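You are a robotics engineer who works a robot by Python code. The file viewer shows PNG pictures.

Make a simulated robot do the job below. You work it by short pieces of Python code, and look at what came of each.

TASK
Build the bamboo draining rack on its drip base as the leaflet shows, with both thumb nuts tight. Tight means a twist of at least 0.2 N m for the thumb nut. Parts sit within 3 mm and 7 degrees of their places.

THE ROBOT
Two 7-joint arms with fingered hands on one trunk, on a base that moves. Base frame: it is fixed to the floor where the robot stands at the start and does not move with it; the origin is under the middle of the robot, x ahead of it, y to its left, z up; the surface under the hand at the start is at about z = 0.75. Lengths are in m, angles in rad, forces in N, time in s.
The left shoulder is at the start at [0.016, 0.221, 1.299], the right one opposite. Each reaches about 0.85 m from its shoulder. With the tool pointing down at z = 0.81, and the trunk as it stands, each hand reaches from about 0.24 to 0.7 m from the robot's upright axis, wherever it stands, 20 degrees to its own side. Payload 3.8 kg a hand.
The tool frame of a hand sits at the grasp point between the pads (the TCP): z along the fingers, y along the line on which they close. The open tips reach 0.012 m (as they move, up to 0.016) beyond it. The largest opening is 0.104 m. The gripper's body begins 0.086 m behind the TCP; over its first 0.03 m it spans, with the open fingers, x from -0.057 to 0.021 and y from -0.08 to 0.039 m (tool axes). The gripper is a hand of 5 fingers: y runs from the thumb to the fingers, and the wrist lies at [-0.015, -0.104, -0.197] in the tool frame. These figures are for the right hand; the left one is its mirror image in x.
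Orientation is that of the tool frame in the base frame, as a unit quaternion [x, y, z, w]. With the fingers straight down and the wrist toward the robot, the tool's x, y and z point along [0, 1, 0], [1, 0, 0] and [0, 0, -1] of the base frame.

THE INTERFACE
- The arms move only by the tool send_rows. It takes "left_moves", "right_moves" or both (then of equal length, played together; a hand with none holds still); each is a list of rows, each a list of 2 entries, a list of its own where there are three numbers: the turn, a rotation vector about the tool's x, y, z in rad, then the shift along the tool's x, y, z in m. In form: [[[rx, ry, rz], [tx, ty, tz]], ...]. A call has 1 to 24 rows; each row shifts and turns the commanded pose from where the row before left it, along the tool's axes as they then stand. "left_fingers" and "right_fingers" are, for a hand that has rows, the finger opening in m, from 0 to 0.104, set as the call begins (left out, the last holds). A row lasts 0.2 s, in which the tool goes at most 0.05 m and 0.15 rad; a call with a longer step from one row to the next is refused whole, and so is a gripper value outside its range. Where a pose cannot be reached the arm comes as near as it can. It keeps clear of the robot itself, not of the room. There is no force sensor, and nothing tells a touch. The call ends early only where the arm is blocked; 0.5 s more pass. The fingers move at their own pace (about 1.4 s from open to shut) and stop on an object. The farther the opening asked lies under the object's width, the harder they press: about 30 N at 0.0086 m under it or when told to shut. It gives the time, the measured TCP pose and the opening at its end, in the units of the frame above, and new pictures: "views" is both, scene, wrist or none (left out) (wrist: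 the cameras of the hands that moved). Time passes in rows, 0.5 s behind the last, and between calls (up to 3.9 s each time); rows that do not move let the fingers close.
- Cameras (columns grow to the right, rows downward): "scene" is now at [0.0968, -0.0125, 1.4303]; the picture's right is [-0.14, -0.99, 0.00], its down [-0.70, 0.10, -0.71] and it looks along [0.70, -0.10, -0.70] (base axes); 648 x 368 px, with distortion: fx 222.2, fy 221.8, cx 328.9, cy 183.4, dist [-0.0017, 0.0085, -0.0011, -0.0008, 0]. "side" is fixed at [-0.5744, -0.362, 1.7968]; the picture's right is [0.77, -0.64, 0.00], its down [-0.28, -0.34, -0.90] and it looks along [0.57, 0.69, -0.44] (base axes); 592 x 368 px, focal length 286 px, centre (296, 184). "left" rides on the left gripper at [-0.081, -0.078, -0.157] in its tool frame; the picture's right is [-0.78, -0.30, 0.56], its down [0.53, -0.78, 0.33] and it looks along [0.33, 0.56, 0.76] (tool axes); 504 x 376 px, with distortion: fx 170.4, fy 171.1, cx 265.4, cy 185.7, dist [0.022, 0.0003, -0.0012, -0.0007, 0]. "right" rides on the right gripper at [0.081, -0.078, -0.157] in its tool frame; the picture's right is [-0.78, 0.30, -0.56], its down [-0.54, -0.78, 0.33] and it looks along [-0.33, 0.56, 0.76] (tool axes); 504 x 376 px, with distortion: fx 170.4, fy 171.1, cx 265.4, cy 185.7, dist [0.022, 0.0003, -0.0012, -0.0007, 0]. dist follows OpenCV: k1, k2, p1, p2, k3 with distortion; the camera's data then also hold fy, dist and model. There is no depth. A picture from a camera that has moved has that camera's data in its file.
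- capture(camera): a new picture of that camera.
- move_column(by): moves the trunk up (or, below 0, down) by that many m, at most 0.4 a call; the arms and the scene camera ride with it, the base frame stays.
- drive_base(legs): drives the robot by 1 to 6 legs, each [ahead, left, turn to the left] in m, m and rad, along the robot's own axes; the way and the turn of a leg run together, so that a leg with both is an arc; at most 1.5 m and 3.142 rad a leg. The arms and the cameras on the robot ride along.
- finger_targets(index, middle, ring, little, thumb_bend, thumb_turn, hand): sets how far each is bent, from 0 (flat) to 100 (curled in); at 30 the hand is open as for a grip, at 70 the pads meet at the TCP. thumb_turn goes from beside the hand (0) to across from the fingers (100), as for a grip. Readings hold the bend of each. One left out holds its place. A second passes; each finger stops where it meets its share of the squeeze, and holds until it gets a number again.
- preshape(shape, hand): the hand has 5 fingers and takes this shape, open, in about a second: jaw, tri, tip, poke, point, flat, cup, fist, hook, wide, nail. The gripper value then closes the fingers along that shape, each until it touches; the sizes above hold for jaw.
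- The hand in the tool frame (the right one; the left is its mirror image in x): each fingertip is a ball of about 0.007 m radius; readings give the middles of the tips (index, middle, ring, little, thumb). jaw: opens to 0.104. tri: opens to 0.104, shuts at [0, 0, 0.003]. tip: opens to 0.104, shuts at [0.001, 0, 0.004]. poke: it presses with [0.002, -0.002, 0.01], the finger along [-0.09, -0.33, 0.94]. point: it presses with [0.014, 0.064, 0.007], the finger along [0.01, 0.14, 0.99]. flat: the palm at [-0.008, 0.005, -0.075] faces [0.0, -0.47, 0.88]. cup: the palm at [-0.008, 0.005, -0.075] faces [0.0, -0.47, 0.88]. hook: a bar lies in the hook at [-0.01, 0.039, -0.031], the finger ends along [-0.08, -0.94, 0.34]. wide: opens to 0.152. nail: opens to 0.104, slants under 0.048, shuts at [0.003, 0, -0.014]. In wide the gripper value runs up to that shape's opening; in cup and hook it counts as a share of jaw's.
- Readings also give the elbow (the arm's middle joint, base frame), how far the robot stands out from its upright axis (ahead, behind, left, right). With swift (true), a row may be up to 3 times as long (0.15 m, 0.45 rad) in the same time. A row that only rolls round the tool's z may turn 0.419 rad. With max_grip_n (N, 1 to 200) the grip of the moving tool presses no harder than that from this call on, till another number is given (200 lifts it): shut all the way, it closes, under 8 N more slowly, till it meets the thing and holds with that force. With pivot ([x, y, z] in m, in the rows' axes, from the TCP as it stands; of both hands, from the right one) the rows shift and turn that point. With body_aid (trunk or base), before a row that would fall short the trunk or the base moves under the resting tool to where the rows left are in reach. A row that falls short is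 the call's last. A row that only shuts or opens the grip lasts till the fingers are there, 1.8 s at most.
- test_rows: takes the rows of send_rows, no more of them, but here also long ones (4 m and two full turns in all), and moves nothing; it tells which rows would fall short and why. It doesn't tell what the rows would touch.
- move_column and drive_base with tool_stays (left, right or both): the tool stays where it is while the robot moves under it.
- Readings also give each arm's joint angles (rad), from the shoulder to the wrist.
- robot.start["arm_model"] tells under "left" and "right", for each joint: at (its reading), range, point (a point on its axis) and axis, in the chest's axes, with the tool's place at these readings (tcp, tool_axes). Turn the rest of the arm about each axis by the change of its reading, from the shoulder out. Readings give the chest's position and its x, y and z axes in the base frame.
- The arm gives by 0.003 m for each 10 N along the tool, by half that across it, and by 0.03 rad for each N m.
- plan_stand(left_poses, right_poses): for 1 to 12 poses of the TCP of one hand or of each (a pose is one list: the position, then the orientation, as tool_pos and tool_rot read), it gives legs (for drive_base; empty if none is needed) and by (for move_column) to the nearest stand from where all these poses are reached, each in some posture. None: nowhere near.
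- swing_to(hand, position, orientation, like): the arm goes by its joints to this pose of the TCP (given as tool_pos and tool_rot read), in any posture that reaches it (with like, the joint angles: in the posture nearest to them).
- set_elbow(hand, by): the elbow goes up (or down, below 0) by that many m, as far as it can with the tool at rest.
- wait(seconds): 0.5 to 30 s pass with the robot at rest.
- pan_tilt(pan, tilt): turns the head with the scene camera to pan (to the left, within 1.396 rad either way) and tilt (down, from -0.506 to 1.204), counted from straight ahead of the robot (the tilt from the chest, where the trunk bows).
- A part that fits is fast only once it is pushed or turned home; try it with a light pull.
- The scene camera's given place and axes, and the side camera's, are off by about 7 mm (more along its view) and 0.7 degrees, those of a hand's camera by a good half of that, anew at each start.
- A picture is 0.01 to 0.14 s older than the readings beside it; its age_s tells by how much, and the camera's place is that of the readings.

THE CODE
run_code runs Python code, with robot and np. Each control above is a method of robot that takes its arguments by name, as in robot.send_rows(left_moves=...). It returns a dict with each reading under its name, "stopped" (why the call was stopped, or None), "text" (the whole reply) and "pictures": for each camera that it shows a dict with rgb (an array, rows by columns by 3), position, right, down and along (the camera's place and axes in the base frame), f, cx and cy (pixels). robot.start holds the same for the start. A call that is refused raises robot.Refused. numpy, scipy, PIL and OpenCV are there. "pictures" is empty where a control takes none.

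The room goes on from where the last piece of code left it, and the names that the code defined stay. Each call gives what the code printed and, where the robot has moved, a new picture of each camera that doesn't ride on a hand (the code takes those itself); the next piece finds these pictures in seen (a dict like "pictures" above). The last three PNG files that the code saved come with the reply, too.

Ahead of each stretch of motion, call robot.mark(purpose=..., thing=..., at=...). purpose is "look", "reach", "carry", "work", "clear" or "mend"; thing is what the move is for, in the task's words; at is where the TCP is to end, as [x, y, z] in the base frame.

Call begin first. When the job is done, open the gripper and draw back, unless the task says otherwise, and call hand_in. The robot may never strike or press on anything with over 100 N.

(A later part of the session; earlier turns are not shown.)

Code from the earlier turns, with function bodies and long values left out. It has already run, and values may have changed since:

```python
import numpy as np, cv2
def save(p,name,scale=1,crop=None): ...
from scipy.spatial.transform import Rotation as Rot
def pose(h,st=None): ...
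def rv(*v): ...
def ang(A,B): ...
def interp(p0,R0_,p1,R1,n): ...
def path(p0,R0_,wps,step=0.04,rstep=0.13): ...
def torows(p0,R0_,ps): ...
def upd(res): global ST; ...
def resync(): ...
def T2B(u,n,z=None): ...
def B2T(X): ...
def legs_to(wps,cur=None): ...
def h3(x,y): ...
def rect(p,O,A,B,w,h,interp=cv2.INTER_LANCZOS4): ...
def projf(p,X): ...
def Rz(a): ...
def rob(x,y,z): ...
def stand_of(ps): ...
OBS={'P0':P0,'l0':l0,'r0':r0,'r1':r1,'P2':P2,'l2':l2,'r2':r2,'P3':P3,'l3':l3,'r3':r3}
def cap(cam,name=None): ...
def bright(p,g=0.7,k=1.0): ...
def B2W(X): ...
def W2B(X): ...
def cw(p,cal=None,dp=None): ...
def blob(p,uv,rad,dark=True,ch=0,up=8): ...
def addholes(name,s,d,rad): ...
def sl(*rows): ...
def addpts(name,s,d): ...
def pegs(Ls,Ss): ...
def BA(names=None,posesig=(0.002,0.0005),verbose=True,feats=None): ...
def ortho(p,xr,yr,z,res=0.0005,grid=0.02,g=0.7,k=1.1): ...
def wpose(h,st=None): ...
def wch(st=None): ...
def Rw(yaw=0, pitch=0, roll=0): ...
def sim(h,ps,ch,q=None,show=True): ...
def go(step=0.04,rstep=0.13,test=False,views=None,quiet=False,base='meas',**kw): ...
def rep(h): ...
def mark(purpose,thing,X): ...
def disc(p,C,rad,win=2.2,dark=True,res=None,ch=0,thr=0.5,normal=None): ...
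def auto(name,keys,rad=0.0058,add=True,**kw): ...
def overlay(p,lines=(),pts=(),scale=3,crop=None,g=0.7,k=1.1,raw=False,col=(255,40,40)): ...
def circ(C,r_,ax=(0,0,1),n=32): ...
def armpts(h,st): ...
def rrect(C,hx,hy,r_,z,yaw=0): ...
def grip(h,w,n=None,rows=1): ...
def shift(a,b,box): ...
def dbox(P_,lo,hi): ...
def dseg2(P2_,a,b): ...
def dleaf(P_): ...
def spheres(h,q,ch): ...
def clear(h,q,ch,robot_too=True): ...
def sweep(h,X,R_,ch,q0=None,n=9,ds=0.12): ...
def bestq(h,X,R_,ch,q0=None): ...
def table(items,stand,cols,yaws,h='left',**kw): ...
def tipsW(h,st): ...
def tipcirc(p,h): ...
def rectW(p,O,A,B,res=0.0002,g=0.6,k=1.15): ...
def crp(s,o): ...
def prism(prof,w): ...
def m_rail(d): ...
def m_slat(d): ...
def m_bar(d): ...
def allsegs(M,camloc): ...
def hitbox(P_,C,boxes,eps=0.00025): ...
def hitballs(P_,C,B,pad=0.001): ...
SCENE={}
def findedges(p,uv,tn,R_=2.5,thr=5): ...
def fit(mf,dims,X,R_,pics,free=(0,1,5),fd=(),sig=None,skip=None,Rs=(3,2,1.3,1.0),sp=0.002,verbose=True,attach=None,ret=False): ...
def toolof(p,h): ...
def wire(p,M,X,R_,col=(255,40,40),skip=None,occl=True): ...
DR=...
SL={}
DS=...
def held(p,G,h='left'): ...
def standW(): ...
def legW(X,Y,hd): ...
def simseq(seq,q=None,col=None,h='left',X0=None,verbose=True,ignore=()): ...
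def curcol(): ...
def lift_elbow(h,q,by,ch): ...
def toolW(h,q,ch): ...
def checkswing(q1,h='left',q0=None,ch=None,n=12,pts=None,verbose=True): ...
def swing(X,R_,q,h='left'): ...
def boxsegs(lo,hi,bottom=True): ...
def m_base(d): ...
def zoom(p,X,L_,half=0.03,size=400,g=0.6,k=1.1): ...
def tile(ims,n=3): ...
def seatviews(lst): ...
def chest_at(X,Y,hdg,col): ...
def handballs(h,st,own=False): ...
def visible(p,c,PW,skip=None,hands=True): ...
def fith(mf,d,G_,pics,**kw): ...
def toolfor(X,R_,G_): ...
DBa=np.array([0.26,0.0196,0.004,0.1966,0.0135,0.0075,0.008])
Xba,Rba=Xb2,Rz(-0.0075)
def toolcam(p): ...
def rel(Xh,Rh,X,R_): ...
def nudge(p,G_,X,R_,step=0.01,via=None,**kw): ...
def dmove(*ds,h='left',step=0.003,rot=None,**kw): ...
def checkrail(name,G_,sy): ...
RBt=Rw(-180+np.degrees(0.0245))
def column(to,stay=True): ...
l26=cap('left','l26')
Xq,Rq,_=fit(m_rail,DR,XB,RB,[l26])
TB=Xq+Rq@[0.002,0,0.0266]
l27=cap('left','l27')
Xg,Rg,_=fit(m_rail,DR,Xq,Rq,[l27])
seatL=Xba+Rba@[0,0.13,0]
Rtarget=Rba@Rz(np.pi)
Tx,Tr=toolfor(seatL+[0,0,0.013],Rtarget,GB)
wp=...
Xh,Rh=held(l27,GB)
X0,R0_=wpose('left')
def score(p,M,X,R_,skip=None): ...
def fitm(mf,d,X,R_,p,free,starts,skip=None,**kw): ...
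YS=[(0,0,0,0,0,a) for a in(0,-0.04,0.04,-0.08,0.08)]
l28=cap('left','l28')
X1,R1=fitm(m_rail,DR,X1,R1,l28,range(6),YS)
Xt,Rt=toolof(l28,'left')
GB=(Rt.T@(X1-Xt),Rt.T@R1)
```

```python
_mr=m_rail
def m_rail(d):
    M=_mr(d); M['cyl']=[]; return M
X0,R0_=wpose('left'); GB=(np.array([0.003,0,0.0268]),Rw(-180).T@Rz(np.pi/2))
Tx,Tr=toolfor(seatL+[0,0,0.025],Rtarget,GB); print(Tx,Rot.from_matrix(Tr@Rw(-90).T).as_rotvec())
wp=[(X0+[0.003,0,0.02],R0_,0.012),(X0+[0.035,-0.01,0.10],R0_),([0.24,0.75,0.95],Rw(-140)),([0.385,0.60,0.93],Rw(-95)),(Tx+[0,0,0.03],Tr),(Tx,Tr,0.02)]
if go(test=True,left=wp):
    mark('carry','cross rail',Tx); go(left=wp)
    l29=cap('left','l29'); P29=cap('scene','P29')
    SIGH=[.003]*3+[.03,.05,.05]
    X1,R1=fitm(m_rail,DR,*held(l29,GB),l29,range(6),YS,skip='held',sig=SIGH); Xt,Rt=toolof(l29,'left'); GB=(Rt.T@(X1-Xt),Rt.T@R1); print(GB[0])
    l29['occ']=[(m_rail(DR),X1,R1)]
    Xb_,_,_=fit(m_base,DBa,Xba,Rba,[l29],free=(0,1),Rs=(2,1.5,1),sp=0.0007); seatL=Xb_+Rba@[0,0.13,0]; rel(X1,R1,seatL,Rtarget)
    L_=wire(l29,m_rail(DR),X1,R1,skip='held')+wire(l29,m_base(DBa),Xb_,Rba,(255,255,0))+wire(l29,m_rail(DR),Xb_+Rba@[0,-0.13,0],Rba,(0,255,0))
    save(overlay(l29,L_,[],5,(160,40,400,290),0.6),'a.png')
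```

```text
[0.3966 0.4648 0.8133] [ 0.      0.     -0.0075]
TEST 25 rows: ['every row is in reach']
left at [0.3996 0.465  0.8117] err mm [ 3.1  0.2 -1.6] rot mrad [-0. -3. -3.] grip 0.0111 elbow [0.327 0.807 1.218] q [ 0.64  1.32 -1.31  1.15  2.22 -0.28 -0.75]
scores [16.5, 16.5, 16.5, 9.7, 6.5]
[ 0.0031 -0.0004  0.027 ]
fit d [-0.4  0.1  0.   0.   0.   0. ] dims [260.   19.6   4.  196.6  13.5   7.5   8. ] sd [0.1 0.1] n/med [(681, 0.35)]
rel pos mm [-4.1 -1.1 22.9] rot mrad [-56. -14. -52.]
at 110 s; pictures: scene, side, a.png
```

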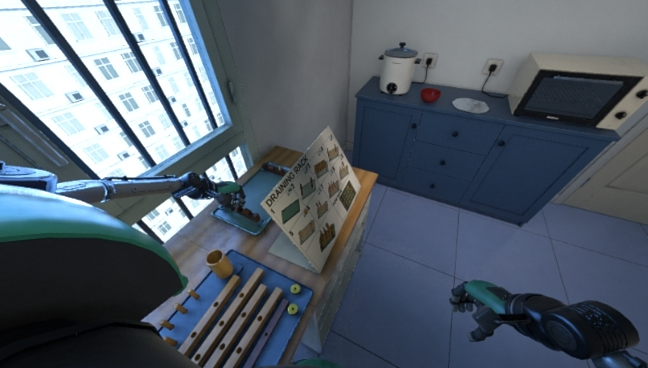

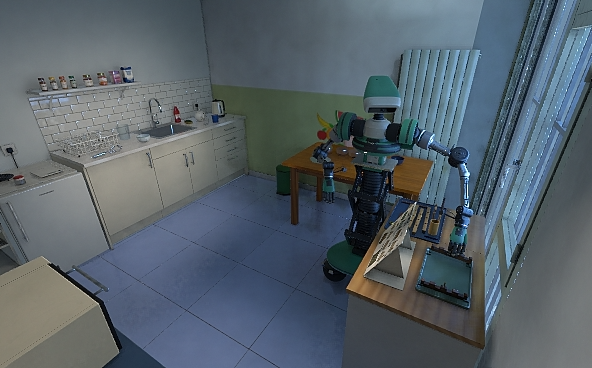

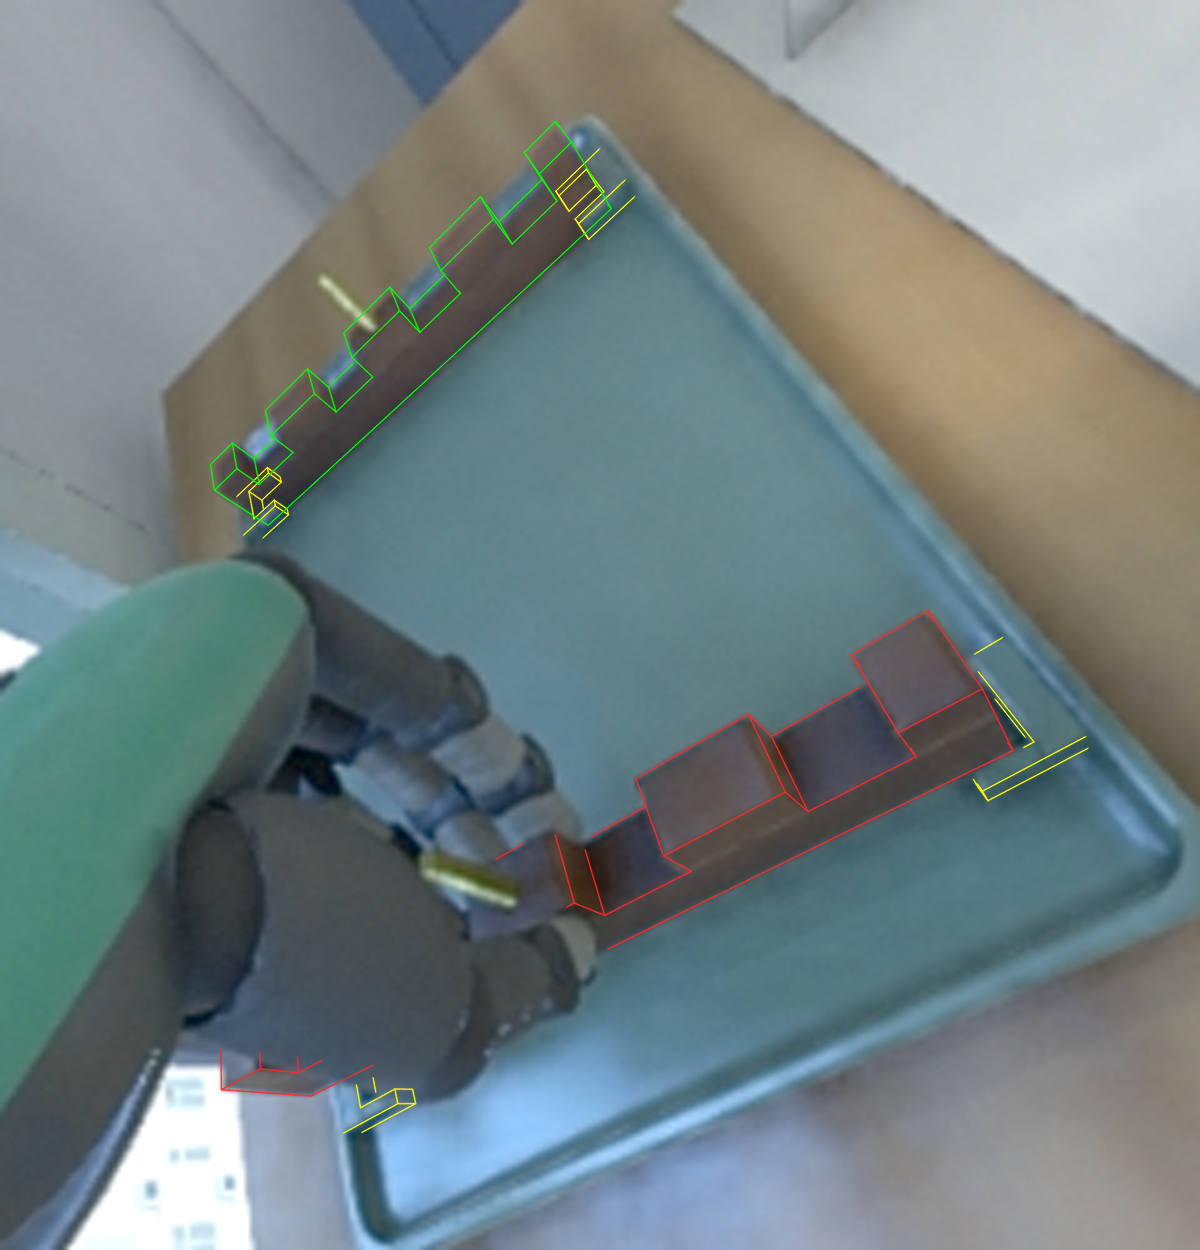

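```python
SCENE['railR']=(m_rail(DR),Xba+Rba@[0,-0.13,0],Rba)
nudge(l29,GB,seatL+[0,0,0.011],Rtarget,0.007)
def checkrail(name,G_,sy,Rt_,img=True):
    p=cap('left',name); X1,R1=fitm(m_rail,DR,*held(p,G_),p,range(6),YS[:3],skip='held',sig=SIGH); Xt,Rt=toolof(p,'left'); G_=(Rt.T@(X1-Xt),Rt.T@R1); p['occ']=[(m_rail(DR),X1,R1)]
    Xb_,_,_=fit(m_base,DBa,Xba,Rba,[p],free=(0,1),Rs=(2,1.5,1),sp=0.0007); s=Xb_+Rba@[0,sy*0.13,0]
    rel(X1,R1@Rt_.T@Rba,s,Rba)
    L_=wire(p,m_rail(DR),X1,R1,skip='held')+wire(p,m_base(DBa),Xb_,Rba,(255,255,0))
    save(np.vstack([tile([zoom(p,s+[x,0,0.012],L,0.028,400) for x in(0.095,-0.095)],2) for L in(L_,[])]),'a.png')
    return p,G_,s
l30,GB,seatL=checkrail('l30',GB,1,Rtarget)
```

```text
nudge [ -4.5   0.3 -12. ] [-56. -13.  52.]
left at [0.3942 0.4644 0.8006] err mm [-1.  -0.8  0.9] rot mrad [-2.  5.  1.] grip 0.011 elbow [0.326 0.809 1.212] q [ 0.59  1.32 -1.31  1.19  2.26 -0.14 -0.74]
scores [16.6, 16.6, 16.6]
fit d [-0.2 -0.8  0.   0.   0.   0. ] dims [260.   19.6   4.  196.6  13.5   7.5   8. ] sd [0.1 0.1] n/med [(493, 0.32)]
rel pos mm [-1.8  0.6 11.8] rot mrad [ 1.  9. -3.]
at 111 s; pictures: scene, side, a.png
```

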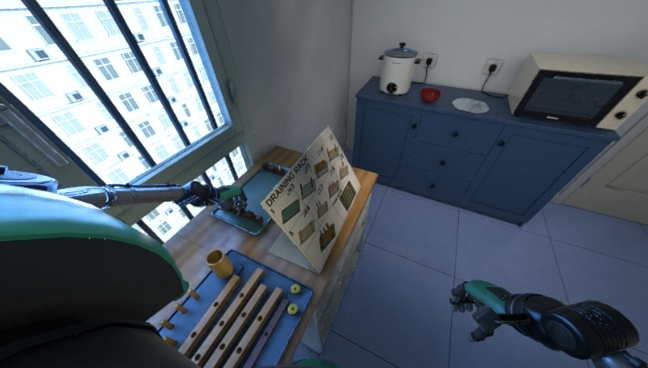

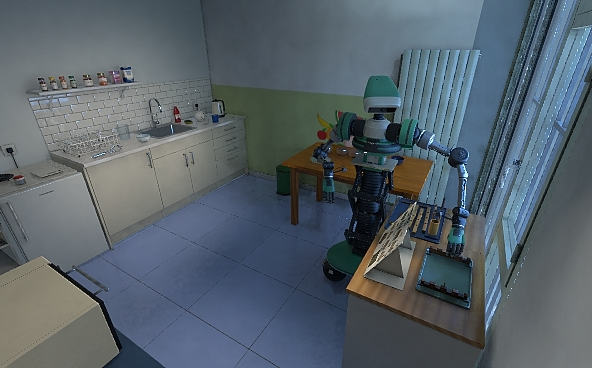

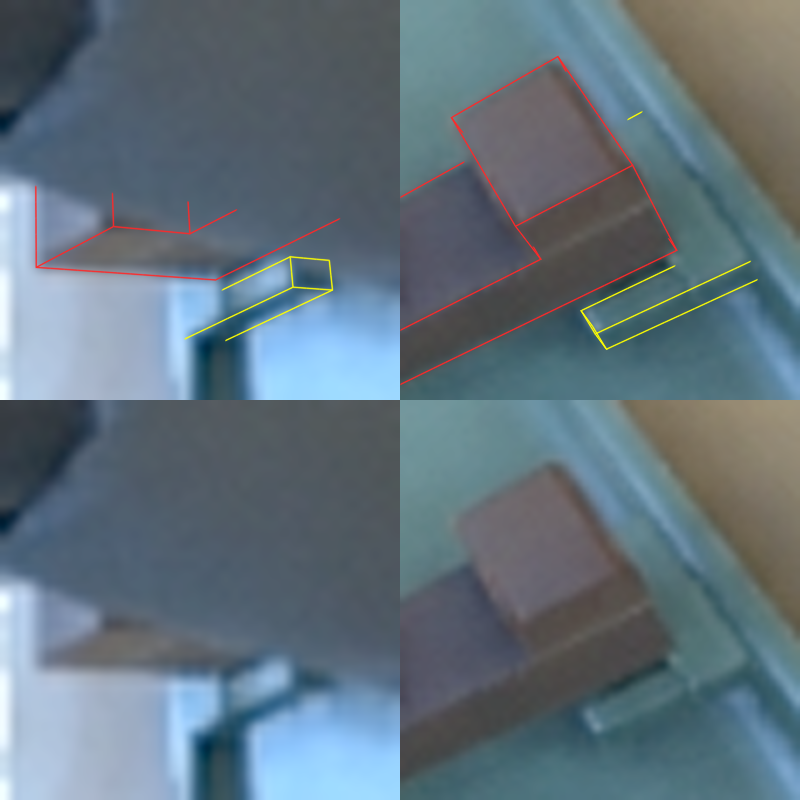

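```python
mark('carry','cross rail',wpose('left')[0]-[0,0,0.013])
nudge(l30,GB,seatL+[0.0004,-0.0004,-0.0012],Rtarget,0.004,via=0.0115)
l31,GB,seatL=checkrail('l31',GB,1,Rtarget)
```

```text
nudge [  2.   -1.  -13.1] [-1. -9.  3.]
left at [0.3952 0.4631 0.7888] err mm [-1.  -0.3  1.3] rot mrad [-3. -5.  0.] grip 0.0111 elbow [0.321 0.807 1.204] q [ 0.54  1.28 -1.26  1.15  2.28 -0.14 -0.79]
scores [15.6, 15.6, 8.8]
fit d [-0.   0.9  0.   0.   0.   0. ] dims [260.   19.6   4.  196.6  13.5   7.5   8. ] sd [0.1 0.1] n/med [(474, 0.25)]
rel pos mm [-0.9 -1.3  1.4] rot mrad [ 8. 38. -4.]
at 112 s; pictures: scene, side, a.png
```

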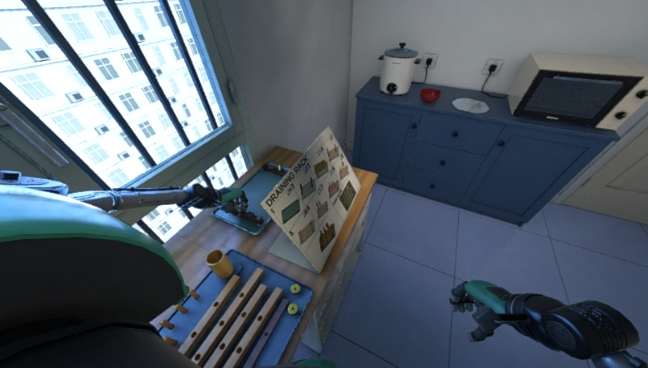

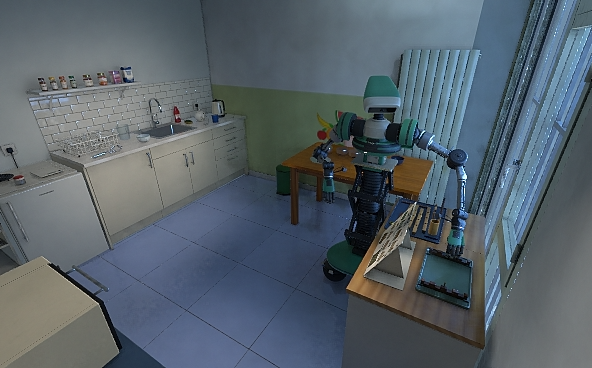

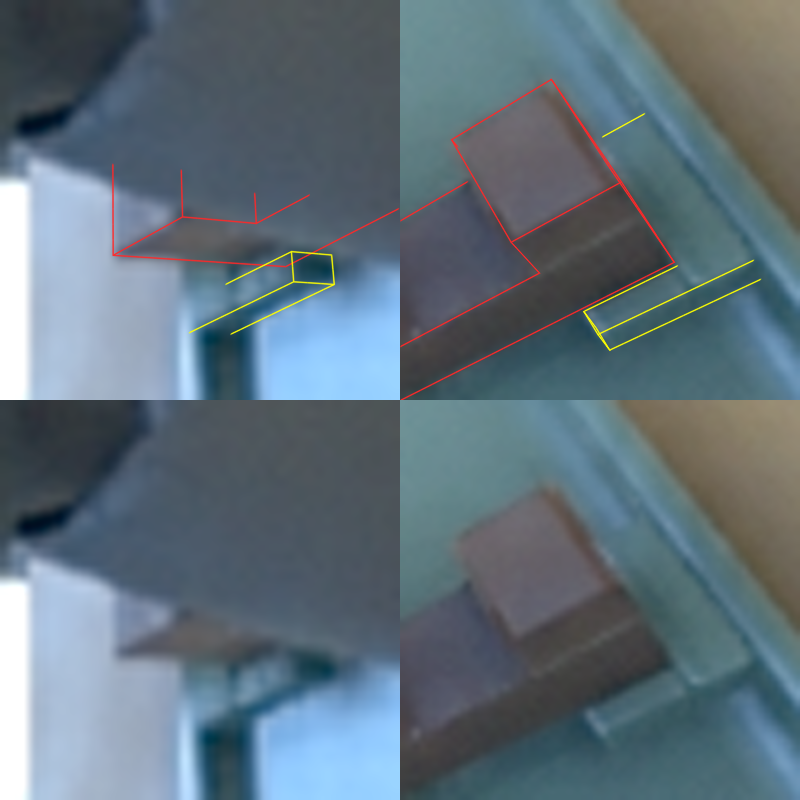

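```python
mark('work','cross rail',wpose('left')[0]+[0.002,0,-0.003])
dmove((0.0022,0.0003,0),(0,0,-0.003))
l32,GB,seatL=checkrail('l32',GB,1,Rtarget)
```

```text
left at [0.3958 0.4635 0.7862] err mm [-2.5 -0.2  1.7] rot mrad [ 1. -2. -1.] grip 0.0108 elbow [0.322 0.808 1.2  ] q [ 0.52  1.27 -1.23  1.13  2.29 -0.15 -0.82]
scores [16.7, 16.2, 16.1]
fit d [ 0.2 -0.6  0.   0.   0.   0. ] dims [260.   19.6   4.  196.6  13.5   7.5   8. ] sd [0.1 0.1] n/med [(491, 0.28)]
rel pos mm [ 0.3 -0.8 -2.7] rot mrad [-8. -2.  1.]
at 113 s; pictures: scene, side, a.png
```

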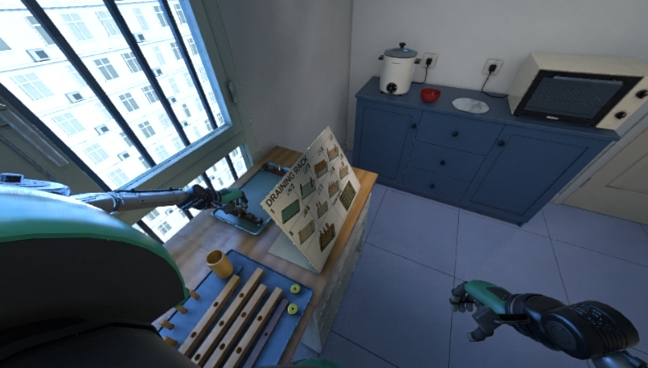

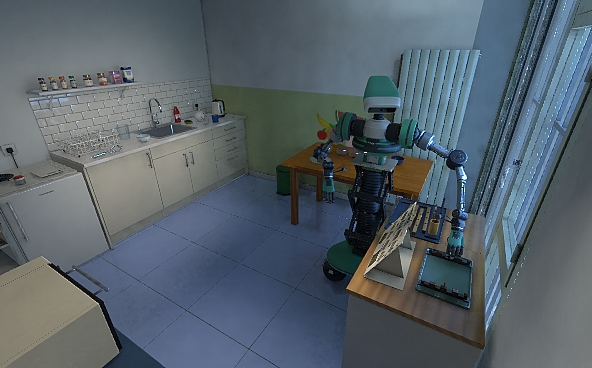

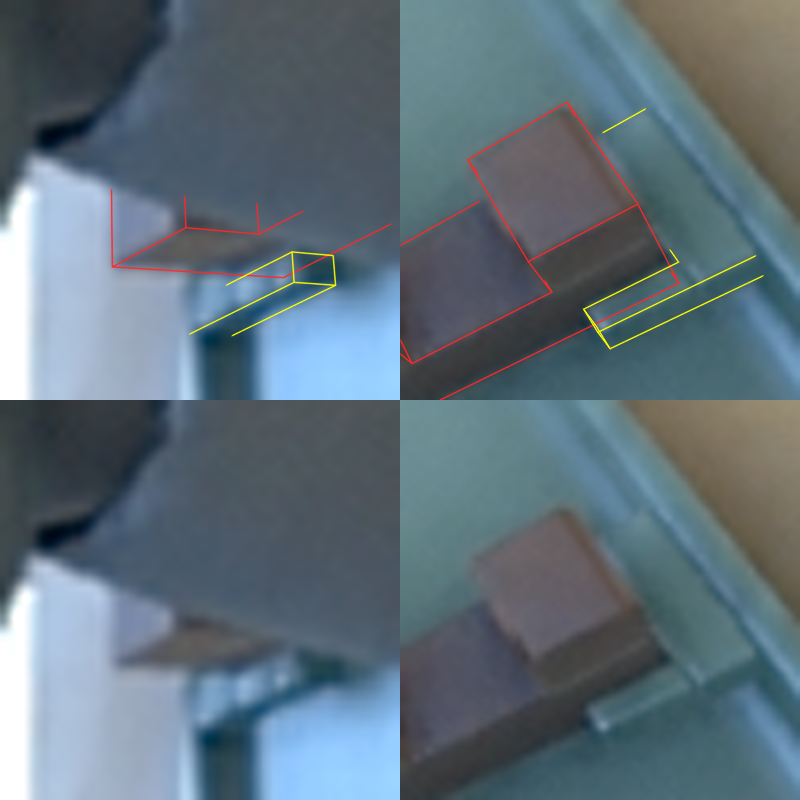

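```python
X0,R0_=wpose('left')
mark('clear','cross rail',[0.385,0.58,0.92])
grip('left',0.034)
go(left=[(X0+[0,0,0.045],R0_,0.025),([0.385,0.58,0.92],Rw(-95))]); l33=cap('left','l33')
def m_frame(d):
    sp=d[0]; S_=[];bx=[]; M=m_rail(DR)
    for s in(-1,1):
        S_.append(M['segs']+[0,s*sp/2,0]); bx+=[(np.array(a)+[0,s*sp/2,0],np.array(b)+[0,s*sp/2,0]) for a,b in M['boxes']]
    S_=np.vstack(S_); S_=S_[~((S_[:,:,2].max(1)<0.001)&(np.abs(S_[:,:,0]).min(1)>0.09)&(np.abs(S_[:,0,0]-S_[:,1,0])<0.01))]
    return dict(segs=S_,boxes=bx,cyl=[])
del SCENE['railR']
XF,RF,d=fit(m_frame,[0.26],np.array([0.3986,0.3345,0.7595]),Rba,[l33],free=(0,1,2,5),fd=(0,)); print(XF,Rot.from_matrix(RF).as_rotvec())
save(overlay(l33,wire(l33,m_frame(d),XF,RF),[],5,(190,60,400,250),0.6),'a.png')
def slatgrasp(i,psi,X=None,R_=None,off=0.0,z=0.775):
    if X is None: X,R_=SL[i]
    yaw=np.degrees(np.arctan2(R_[1,0],R_[0,0]))-90; Rt=Rw(psi+yaw)
    return np.r_[X[:2],z]-Rt@[0.004,-off,0],Rt
T4,R4=slatgrasp(4,-180,off=0.0015); print(T4)
wp=[([0.26,0.70,0.92],Rw(-135)),(T4+[0,0,0.05],R4)]
simseq(wp+[(T4,R4)]); go(test=True,left=wp+[(T4,R4)])
```

```text
left grip 0.0338 bend [57.0, 57.0, 57.0, 57.0, 58.0, 100.0] tips [[-5.6, 24.4, 4.2], [11.1, 23.7, 3.7], [27.4, 24.1, -0.1], [42.5, 26.8, -11.7], [-0.1, -25.6, 3.6]]
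left at [0.388  0.5805 0.919 ] err mm [ 3.   0.5 -1. ] rot mrad [3. 7. 1.] grip 0.0346 elbow [0.339 0.914 1.34 ] q [ 0.78  1.88 -1.53  1.74  2.47 -0.25 -0.96]
fit d [ 0.3 -2.4 -1.3  0.   0.   3.3] dims [261.9] sd [0.2 0.6 0.6 0.9 0.6] n/med [(840, 0.22)]
[0.3989 0.3321 0.7582] [ 0.      0.     -0.0042]
[0.1141 0.7975 0.775 ]
  [0.26 0.7  0.92] err 0.0000 clear 0.083 wrist-handle q [ 1.05  2.13 -1.87  2.11  2.45 -0.52 -1.66] elbow [0.313 0.988 1.356]
  [0.114 0.797 0.825] err 0.0001 clear 0.105 palm-table q [ 0.9   1.75 -2.08  2.21  2.   -0.41 -1.9 ] elbow [0.343 0.901 1.302]
  [0.114 0.797 0.775] err 0.0002 clear 0.055 palm-table q [ 0.9   1.56 -2.17  2.04  2.23 -0.3  -2.11] elbow [0.343 0.861 1.266]
TEST 15 rows: ['every row is in reach']
at 117 s; pictures: scene, side, a.png
```

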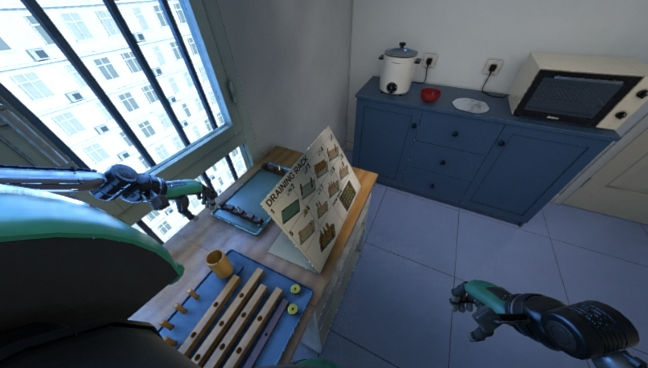

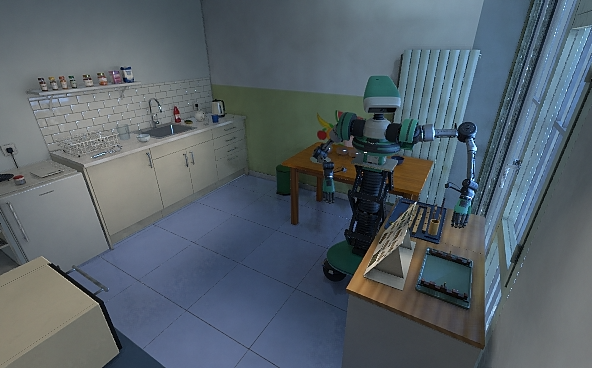

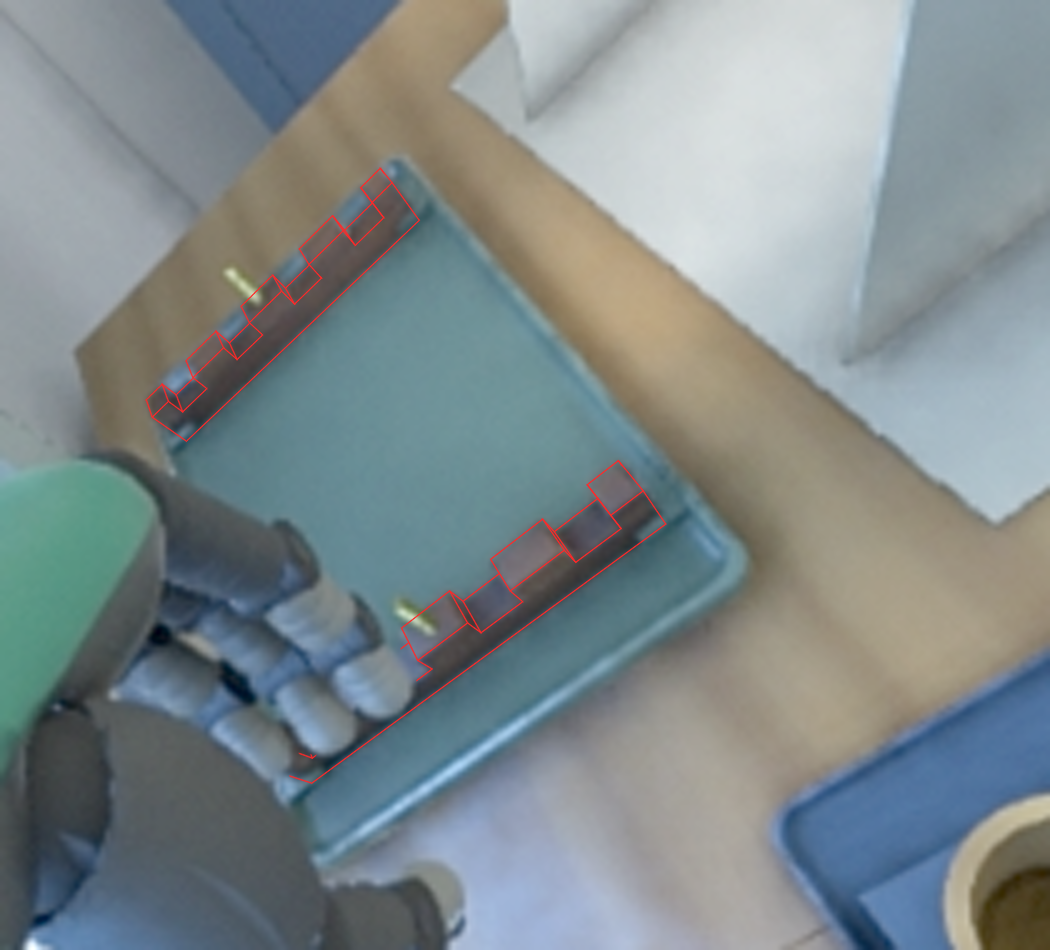

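```python
XF=np.array([0.3986,0.3342,0.7595]); RF=Rz(-0.006); SCENE['frame']=(m_frame([0.26]),XF,RF)
def approach(p,T,R_,via=0.012,step=0.006,**kw):
    Xt,Rt=toolof(p,'left'); Xc,Rc_=wpose('left'); dR=R_@Rt.T; Tn=Xc+T-Xt
    print('approach',((T-Xt)*1e3).round(1),(Rot.from_matrix(dR).as_rotvec()*1e3).round(0))
    return go(left=[(Tn+[0,0,via],dR@Rc_,0.02),(Tn,dR@Rc_,step)],**kw)
def hover_slat(i,psi,pre,off,name,lf=0.026):
    T,R_=slatgrasp(i,psi,off=off); wp=pre+[(T+[0,0,0.035],R_)]
    q,w,e=simseq(wp+[(T,R_)],verbose=False); print('sim',w,e)
    assert go(test=True,left=wp+[(T,R_)]) and w[0]>0.02
    mark('reach','slat',T); go(left=wp,lf=lf)
    p=cap('left',name); SCENE.pop(f'S{i}',None); X,Rr_,_=fit(m_slat,DS,*SL[i],[p]); return p,X,Rr_
def pick_slat(i,psi,p,X,Rr_,off,name,n=20):
    T,R_=slatgrasp(i,psi,X,Rr_,off=off); approach(p,T,R_); p2=cap('left',name+'a')
    grip('left',0.0,n); p3=cap('left',name)
    X1,R1=fitm(m_slat,DS,X,Rr_,p3,range(6),[(0,0,0,0,0,a) for a in(0,-.02,.02)],sig=SIGH); rel(X1,R1,X,Rr_)
    Xt,Rt=toolof(p3,'left'); G_=(Rt.T@(X1-Xt),Rt.T@R1); print('G',G_[0])
    save(np.vstack([overlay(p2,[],[],3.5,(120,100,504,300),0.6),overlay(p3,wire(p3,m_slat(DS),X1,R1),[],3.5,(120,100,504,300),0.6)]),'a.png'); return G_
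p,X,Rr_=hover_slat(4,-180,[([0.26,0.70,0.92],Rw(-135))],0.0015,'l34')
GS=pick_slat(4,-180,p,X,Rr_,0.0015,'l35')
```

```text
sim (np.float64(0.05501400237436919), 'palm-table') 0.00014702427038195228
TEST 14 rows: ['every row is in reach']
left at [0.1147 0.7998 0.8134] err mm [0.6 2.3 3.4] rot mrad [ 4. -3. -6.] grip 0.0268 elbow [0.343 0.891 1.294] q [ 0.91  1.71 -2.11  2.18  2.02 -0.38 -1.92]
fit d [0.  0.6 0.  0.  0.  2.3] dims [319.7  20.7  23.9  19.2   5.7 260.5] sd [0.  0.1 0.4] n/med [(438, 0.11)]
approach [ -1.5  -2.6 -38.5] [-4.  4.  6.]
left at [0.1117 0.7964 0.7754] err mm [-1.5 -0.8  0.5] rot mrad [-5.  0.  1.] grip 0.0268 elbow [0.341 0.86  1.264] q [ 0.9   1.56 -2.17  2.04  2.24 -0.29 -2.13]
left grip 0.0161 bend [63.0, 64.0, 65.0, 67.0, 64.0, 100.0] tips [[-6.1, 16.2, 4.1], [10.8, 14.7, 2.5], [27.6, 14.0, 0.9], [41.5, 13.9, -11.8], [-0.1, -13.3, 1.8]]
scores [6.8, 6.6, 6.3]
rel pos mm [-0.1 -0.2  1.8] rot mrad [-1. 16. 31.]
G [ 0.002  -0.0031  0.0187]
at 122 s; pictures: scene, side, a.png
```

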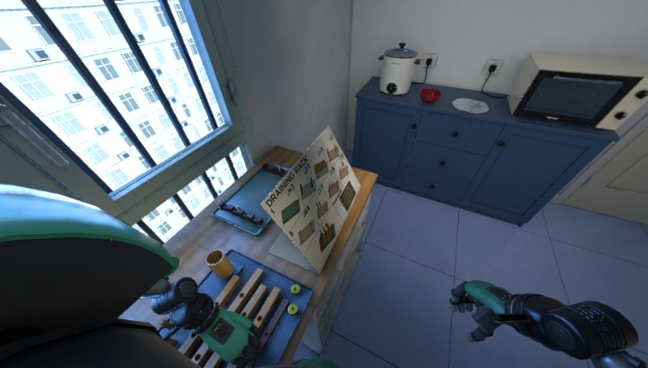

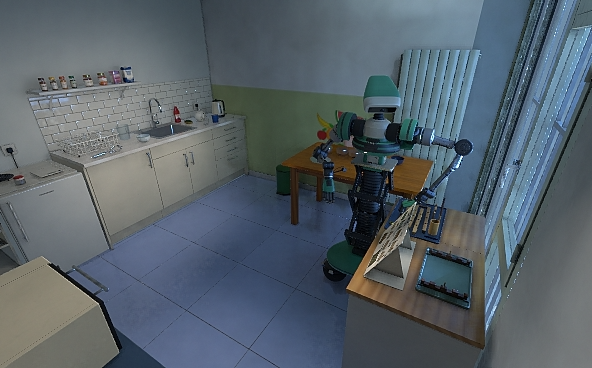

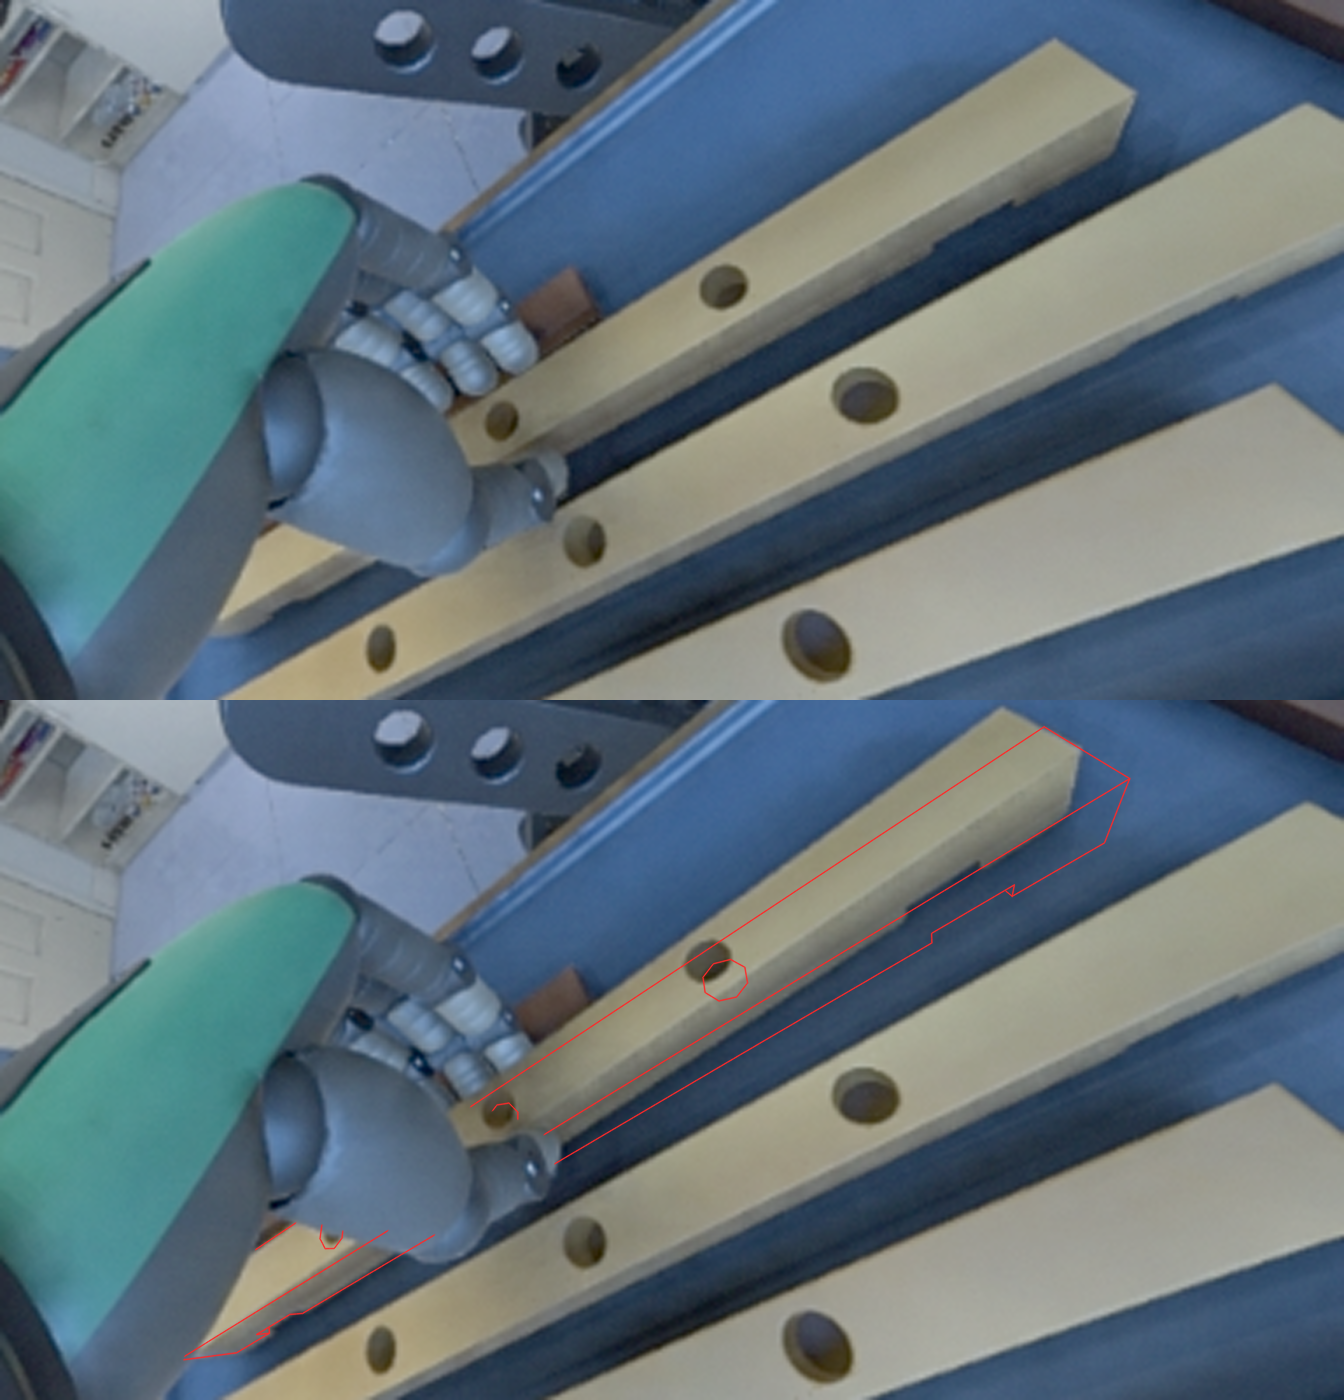

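```python
def search(mf,d,X,R_,p,yaws=np.arange(-0.16,0.161,0.008),lats=(-0.003,-0.0015,0,0.0015,0.003),pits=(0,),skip=None,top=4,sig=None,free=range(6)):
    M=mf(d); c=cw(p); cl=(c['position']-X)@R_; S_=allsegs(M,cl); PL=[];T_=[]
    for a,b in S_:
        n=max(1,int(np.linalg.norm(b-a)/0.003)); t=(np.arange(n)+.5)/n; PL.append(a+(b-a)*t[:,None]); T_.append(np.tile((b-a)/np.linalg.norm(b-a),(n,1)))
    PL=np.vstack(PL);T_=np.vstack(T_); ok=~hitbox(PL,cl,M['boxes'])&visible(p,c,PL@R_.T+X,skip); PL=PL[ok];T_=T_[ok]
    im=cv2.GaussianBlur(np.sqrt(p['rgb'].astype(np.float32)/255)*255,(0,0),0.8); gx=cv2.Sobel(im,cv2.CV_32F,1,0)/8; gy=cv2.Sobel(im,cv2.CV_32F,0,1)/8; out=[]
    for a in yaws:
      for b in pits:
        for l_ in lats:
            R1=R_@Rz(a)@rv(0,b,0); X1=X+R_@[0,l_,0]; PW=PL@R1.T+X1; uv=projf(c,PW); tn=projf(c,PW+1e-4*T_@R1.T)-uv; tn/=np.linalg.norm(tn,axis=1,keepdims=True); u=uv.astype(np.float32)
            g=cv2.remap(gx,u[:,:1],u[:,1:],cv2.INTER_LINEAR)[:,0]*-tn[:,1:]+cv2.remap(gy,u[:,:1],u[:,1:],cv2.INTER_LINEAR)[:,0]*tn[:,:1]
            out.append((np.minimum(np.linalg.norm(g,axis=1),12).mean(),a,b,l_,X1,R1))
    out.sort(key=lambda t:-t[0]); res=[]
    for o in out[:top]:
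        X1,R1,_=fit(mf,d,o[4],o[5],[p],free=free,verbose=False,skip=skip,sig=sig or SIGH); res.append((score(p,M,X1,R1,skip),X1,R1))
    res.sort(key=lambda t:-t[0]); print('search',[round(float(v),3) for v in out[0][1:4]],'scores',[round(o[0],1) for o in res]); return res[0][1:]
def inhand(p,X1,R1):
    Xt,Rt=toolof(p,'left'); return Rt.T@(X1-Xt),Rt.T@R1
l35=OBS['l35']; X1,R1=search(m_slat,DS,X,Rr_,l35); rel(X1,R1,X,Rr_); GS=inhand(l35,X1,R1); print(GS[0])
save(overlay(l35,wire(l35,m_slat(DS),X1,R1),[],3.5,(120,90,504,300),0.6),'a.png')
ZS=0.0172-0.0055
def rowpose(k,flip=False):   # k: 1 far ... 4 near
    return XF+RF@[(2.5-k)*0.048,0,ZS],RF@Rz(np.pi/2+(np.pi if flip else 0))
Xr,Rrow=rowpose(4); Tx,Tr=toolfor(Xr+[0,0,0.045],Rrow,GS); print(Tx,Rot.from_matrix(Tr@Rw(-180).T).as_rotvec())
X0,R0_=wpose('left')
wp1=[(X0+[0,0,0.025],R0_,0.012),(X0+[0.03,0,0.11],R0_),([0.36,0.72,0.95],Tr),([0.355,0.48,0.93],Tr)]
simseq(wp1+[-0.26,(Tx+[0.01,0.01,0.04],Tr),(Tx,Tr),(Tx-[0,0,0.045],Tr)]);
```

```text
search [0.08, 0.0, 0.003] scores [21.8, 21.8, 21.8, 21.8]
rel pos mm [-0.3  4.5  0.2] rot mrad [-32.   4.  66.]
[0.0023 0.0015 0.0203]
[0.329  0.3368 0.8365] [-0.0023  0.0332 -0.0749]
  [0.111 0.796 0.8  ] err 0.0001 clear 0.064 palm-table q [ 0.91  1.65 -2.14  2.13  2.08 -0.34 -1.97] elbow [0.344 0.881 1.283]
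  [0.141 0.796 0.885] err 0.0000 clear 0.102 palm-table q [ 0.95  2.01 -1.98  2.32  2.03 -0.63 -1.95] elbow [0.327 0.958 1.347]
  [0.36 0.72 0.95] err 0.0000 clear 0.017 wrist-handle q [ 1.13  1.92 -1.74  1.59  2.35 -1.37 -2.3 ] elbow [0.335 0.938 1.324]
  [0.355 0.48  0.93 ] err 0.0001 clear 0.017 wrist-handle q [ 1.22  1.07 -1.63  0.61  2.35 -1.61 -2.23] elbow [0.293 0.716 1.234]
  -0.26 err 0.0090 clear 0.072 wrist-window q [ 2.94  1.49 -2.38  1.23  2.26 -1.98 -1.7 ] elbow [0.341 0.749 1.04 ]
  [0.339 0.347 0.876] err 0.0002 clear 0.055 elbow-leaflet q [ 2.28  0.92 -2.39  0.54  2.71 -1.88 -2.05] elbow [0.272 0.602 1.068]
  [0.329 0.337 0.836] err 0.0000 clear 0.042 elbow-leaflet q [ 2.2   0.91 -2.38  0.56  2.74 -1.8  -2.08] elbow [0.27  0.596 1.053]
  [0.329 0.337 0.791] err 0.0001 clear 0.032 elbow-leaflet q [ 2.1   0.91 -2.37  0.56  2.76 -1.73 -2.13] elbow [0.269 0.593 1.033]
at 122 s; pictures: a.png
```

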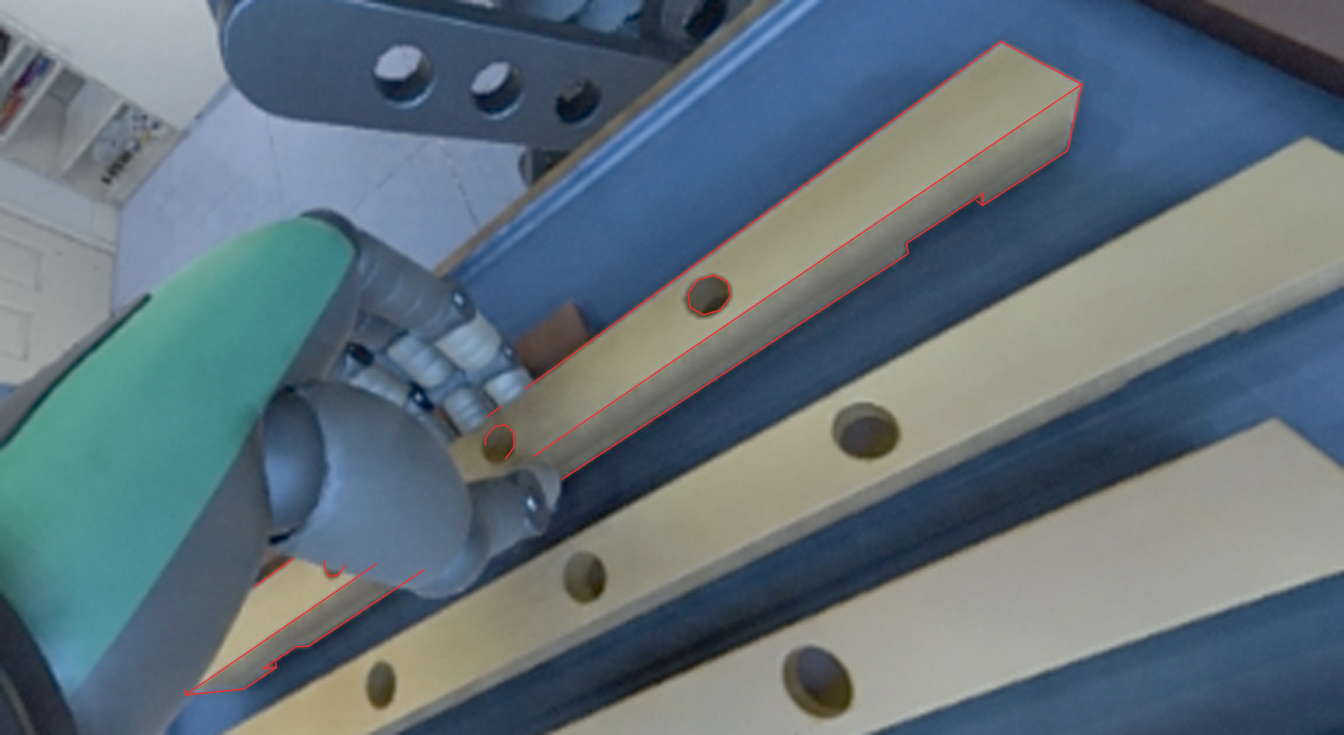

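```python
wp1=[(X0+[0,0,0.025],R0_,0.012),(X0+[0.02,0,0.105],R0_),([0.24,0.74,0.905],Tr),([0.31,0.62,0.905],Tr),([0.335,0.485,0.89],Tr)]
for col in(-0.25,-0.28):
    simseq(wp1+[col,(Tx+[0.005,0.01,0.02],Tr),(Tx,Tr),(Tx-[0,0,0.045],Tr)]);
go(test=True,left=wp1)
```

```text
[0.111 0.796 0.8  ] err 0.0001 clear 0.064 palm-table q [ 0.91  1.65 -2.14  2.13  2.08 -0.34 -1.97] elbow [0.344 0.881 1.283]
  [0.131 0.796 0.88 ] err 0.0000 clear 0.100 palm-table q [ 0.94  1.98 -1.99  2.33  2.   -0.59 -1.91] elbow [0.33  0.951 1.342]
  [0.24  0.74  0.905] err 0.0000 clear 0.139 wrist-handle q [ 1.09  1.96 -1.86  1.99  2.26 -1.01 -2.14] elbow [0.331 0.95  1.331]
  [0.31  0.62  0.905] err 0.0000 clear 0.093 wrist-handle q [ 1.17  1.61 -1.76  1.48  2.36 -1.24 -2.15] elbow [0.344 0.859 1.284]
  [0.335 0.485 0.89 ] err 0.0001 clear 0.095 wrist-window q [ 1.19  1.06 -1.72  0.67  2.44 -1.49 -2.25] elbow [0.292 0.718 1.225]
  -0.25 err 0.0001 clear 0.092 wrist-window q [ 1.87  1.59 -1.39  1.38  2.22 -1.89 -1.7 ] elbow [0.344 0.772 1.03 ]
  [0.334 0.347 0.856] err 0.0001 clear 0.053 elbow-leaflet q [ 1.87  0.99 -1.44  0.57  2.09 -1.94 -1.93] elbow [0.281 0.61  1.029]
  [0.329 0.337 0.836] err 0.0002 clear 0.038 elbow-leaflet q [ 1.84  0.94 -1.44  0.5   2.09 -1.91 -1.97] elbow [0.271 0.598 1.022]
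  [0.329 0.337 0.791] err 0.0001 clear 0.036 elbow-leaflet q [ 1.75  0.92 -1.44  0.47  2.11 -1.85 -2.03] elbow [0.267 0.595 1.004]
  [0.111 0.796 0.8  ] err 0.0001 clear 0.064 palm-table q [ 0.91  1.65 -2.14  2.13  2.08 -0.34 -1.97] elbow [0.344 0.881 1.283]
  [0.131 0.796 0.88 ] err 0.0000 clear 0.100 palm-table q [ 0.94  1.98 -1.99  2.33  2.   -0.59 -1.91] elbow [0.33  0.951 1.342]
  [0.24  0.74  0.905] err 0.0000 clear 0.139 wrist-handle q [ 1.09  1.96 -1.86  1.99  2.26 -1.01 -2.14] elbow [0.331 0.95  1.331]
  [0.31  0.62  0.905] err 0.0000 clear 0.093 wrist-handle q [ 1.17  1.61 -1.76  1.48  2.36 -1.24 -2.15] elbow [0.344 0.859 1.284]
  [0.335 0.485 0.89 ] err 0.0001 clear 0.095 wrist-window q [ 1.19  1.06 -1.72  0.67  2.44 -1.49 -2.25] elbow [0.292 0.718 1.225]
  -0.28 err 0.0001 clear 0.086 elbow-cup q [ 1.95  1.61 -1.32  1.4   2.23 -1.97 -1.63] elbow [0.345 0.764 0.997]
  [0.334 0.347 0.856] err 0.0002 clear 0.061 elbow-cup q [ 1.98  1.06 -1.41  0.69  2.08 -1.98 -1.84] elbow [0.294 0.614 1.003]
  [0.329 0.337 0.836] err 0.0001 clear 0.060 elbow-leaflet q [ 1.94  1.03 -1.42  0.65  2.09 -1.94 -1.87] elbow [0.288 0.605 0.997]
  [0.329 0.337 0.791] err 0.0000 clear 0.047 elbow-cup q [ 1.85  1.04 -1.42  0.67  2.11 -1.87 -1.92] elbow [0.29  0.608 0.98 ]
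TEST 18 rows: ['every row is in reach']
at 122 s; pictures: scene, side
```

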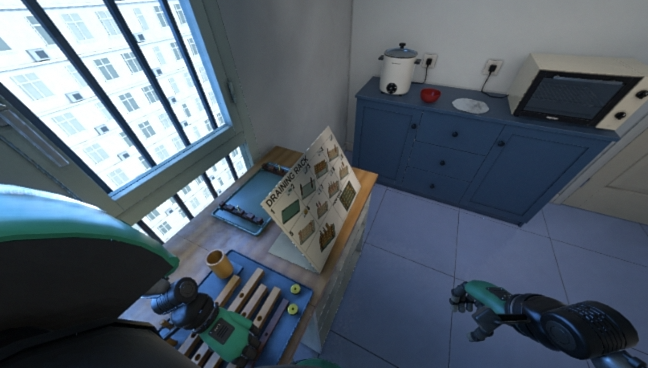

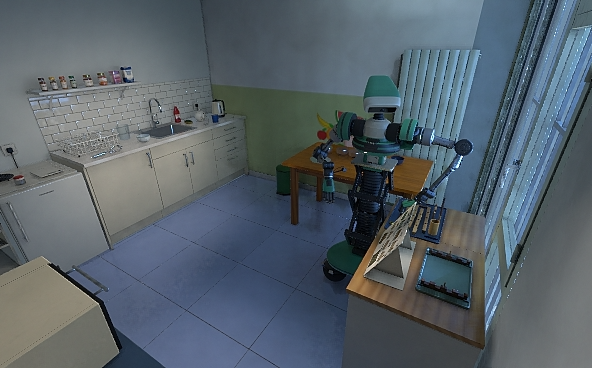

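```python
def holdfit(name,mf,d,G_,**kw):
    p=cap('left',name); X1,R1=search(mf,d,*held(p,G_),p,skip='held',**kw); p['occ']=[(mf(d),X1,R1)]; G2=inhand(p,X1,R1)
    print('in hand',(G2[0]*1e3).round(1),'change',(Rot.from_matrix(G_[1].T@G2[1]).as_rotvec()*1e3).round(0),'tilt',(R1[2,:2]*1e3).round(0)); return p,G2
mark('carry','slat',Tx)
go(left=wp1[:2])
p,GS=holdfit('l36',m_slat,DS,GS,yaws=np.arange(-0.06,0.061,0.008),pits=(-0.04,-0.02,0,0.02,0.04))
Xh,Rh=held(p,GS)
if abs(Rh[2,0])<0.06:
    Tx,Tr=toolfor(Xr+[0,0,0.04],Rrow,GS)
    go(left=[([0.24,0.74,0.905],Tr),([0.31,0.62,0.905],Tr),([0.335,0.485,0.89],Tr)]); column(-0.265)
    wp=[(Tx+[0.005,0.02,0.015],Tr),(Tx,Tr,0.02)]; q,w,e=simseq(wp+[(Tx-[0,0,0.04],Tr)])
    if go(test=True,left=wp) and w[0]>0.025:
        go(left=wp); p,GS=holdfit('l37',m_slat,DS,GS,yaws=np.arange(-0.06,0.061,0.008),pits=(-0.02,0,0.02))
        XFp,_,_=fit(m_frame,[0.26],XF,RF,[p],free=(0,1),skip='frame')
        save(overlay(p,wire(p,m_slat(DS),*held(p,GS),skip='held')+wire(p,m_frame([0.26]),XFp,RF,(0,255,0),skip='frame'),[],3.5,(120,60,504,376),0.6),'a.png')
```

```text
left at [0.1325 0.7912 0.8795] err mm [ 1.  -5.3 -0.8] rot mrad [-2.  0.  2.] grip 0.0161 elbow [0.33  0.947 1.341] q [ 0.91  1.96 -1.96  2.32  2.02 -0.59 -1.92]
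search [0.02, 0.02, 0.0] scores [18.5, 18.5, 18.5, 18.4]
in hand [ 2.   1.4 20.8] change [-26.  24.  20.] tilt [-31. -54.]
left at [0.3358 0.4869 0.8898] err mm [ 0.8  1.9 -0.2] rot mrad [ 3. -1.  5.] grip 0.0162 elbow [0.278 0.703 1.209] q [ 1.16  0.99 -1.7   0.55  2.44 -1.58 -2.29]
col -0.265 [-0.1708  0.8228  1.0206] 0.321 
left at [0.3369 0.4875 0.8903] err mm [1.9 2.5 0.3] rot mrad [ 1. -0.  5.] grip 0.0162 elbow [0.343 0.762 1.014] q [ 1.79  1.58 -1.26  1.34  2.24 -1.96 -1.68]
  [0.334 0.356 0.847] err 0.0001 clear 0.063 elbow-leaflet q [ 1.9   1.04 -1.42  0.63  2.11 -1.98 -1.91] elbow [0.289 0.614 1.012]
  [0.329 0.336 0.832] err 0.0002 clear 0.025 elbow-leaflet q [ 1.92  0.9  -1.54  0.41  2.15 -1.98 -2.01] elbow [0.262 0.582 1.013]
  [0.329 0.336 0.792] err 0.0001 clear 0.022 elbow-leaflet q [ 1.84  0.89 -1.54  0.4   2.17 -1.92 -2.06] elbow [0.261 0.581 0.996]
TEST 6 rows: ['every row is in reach']
at 131 s; pictures: scene, side
```

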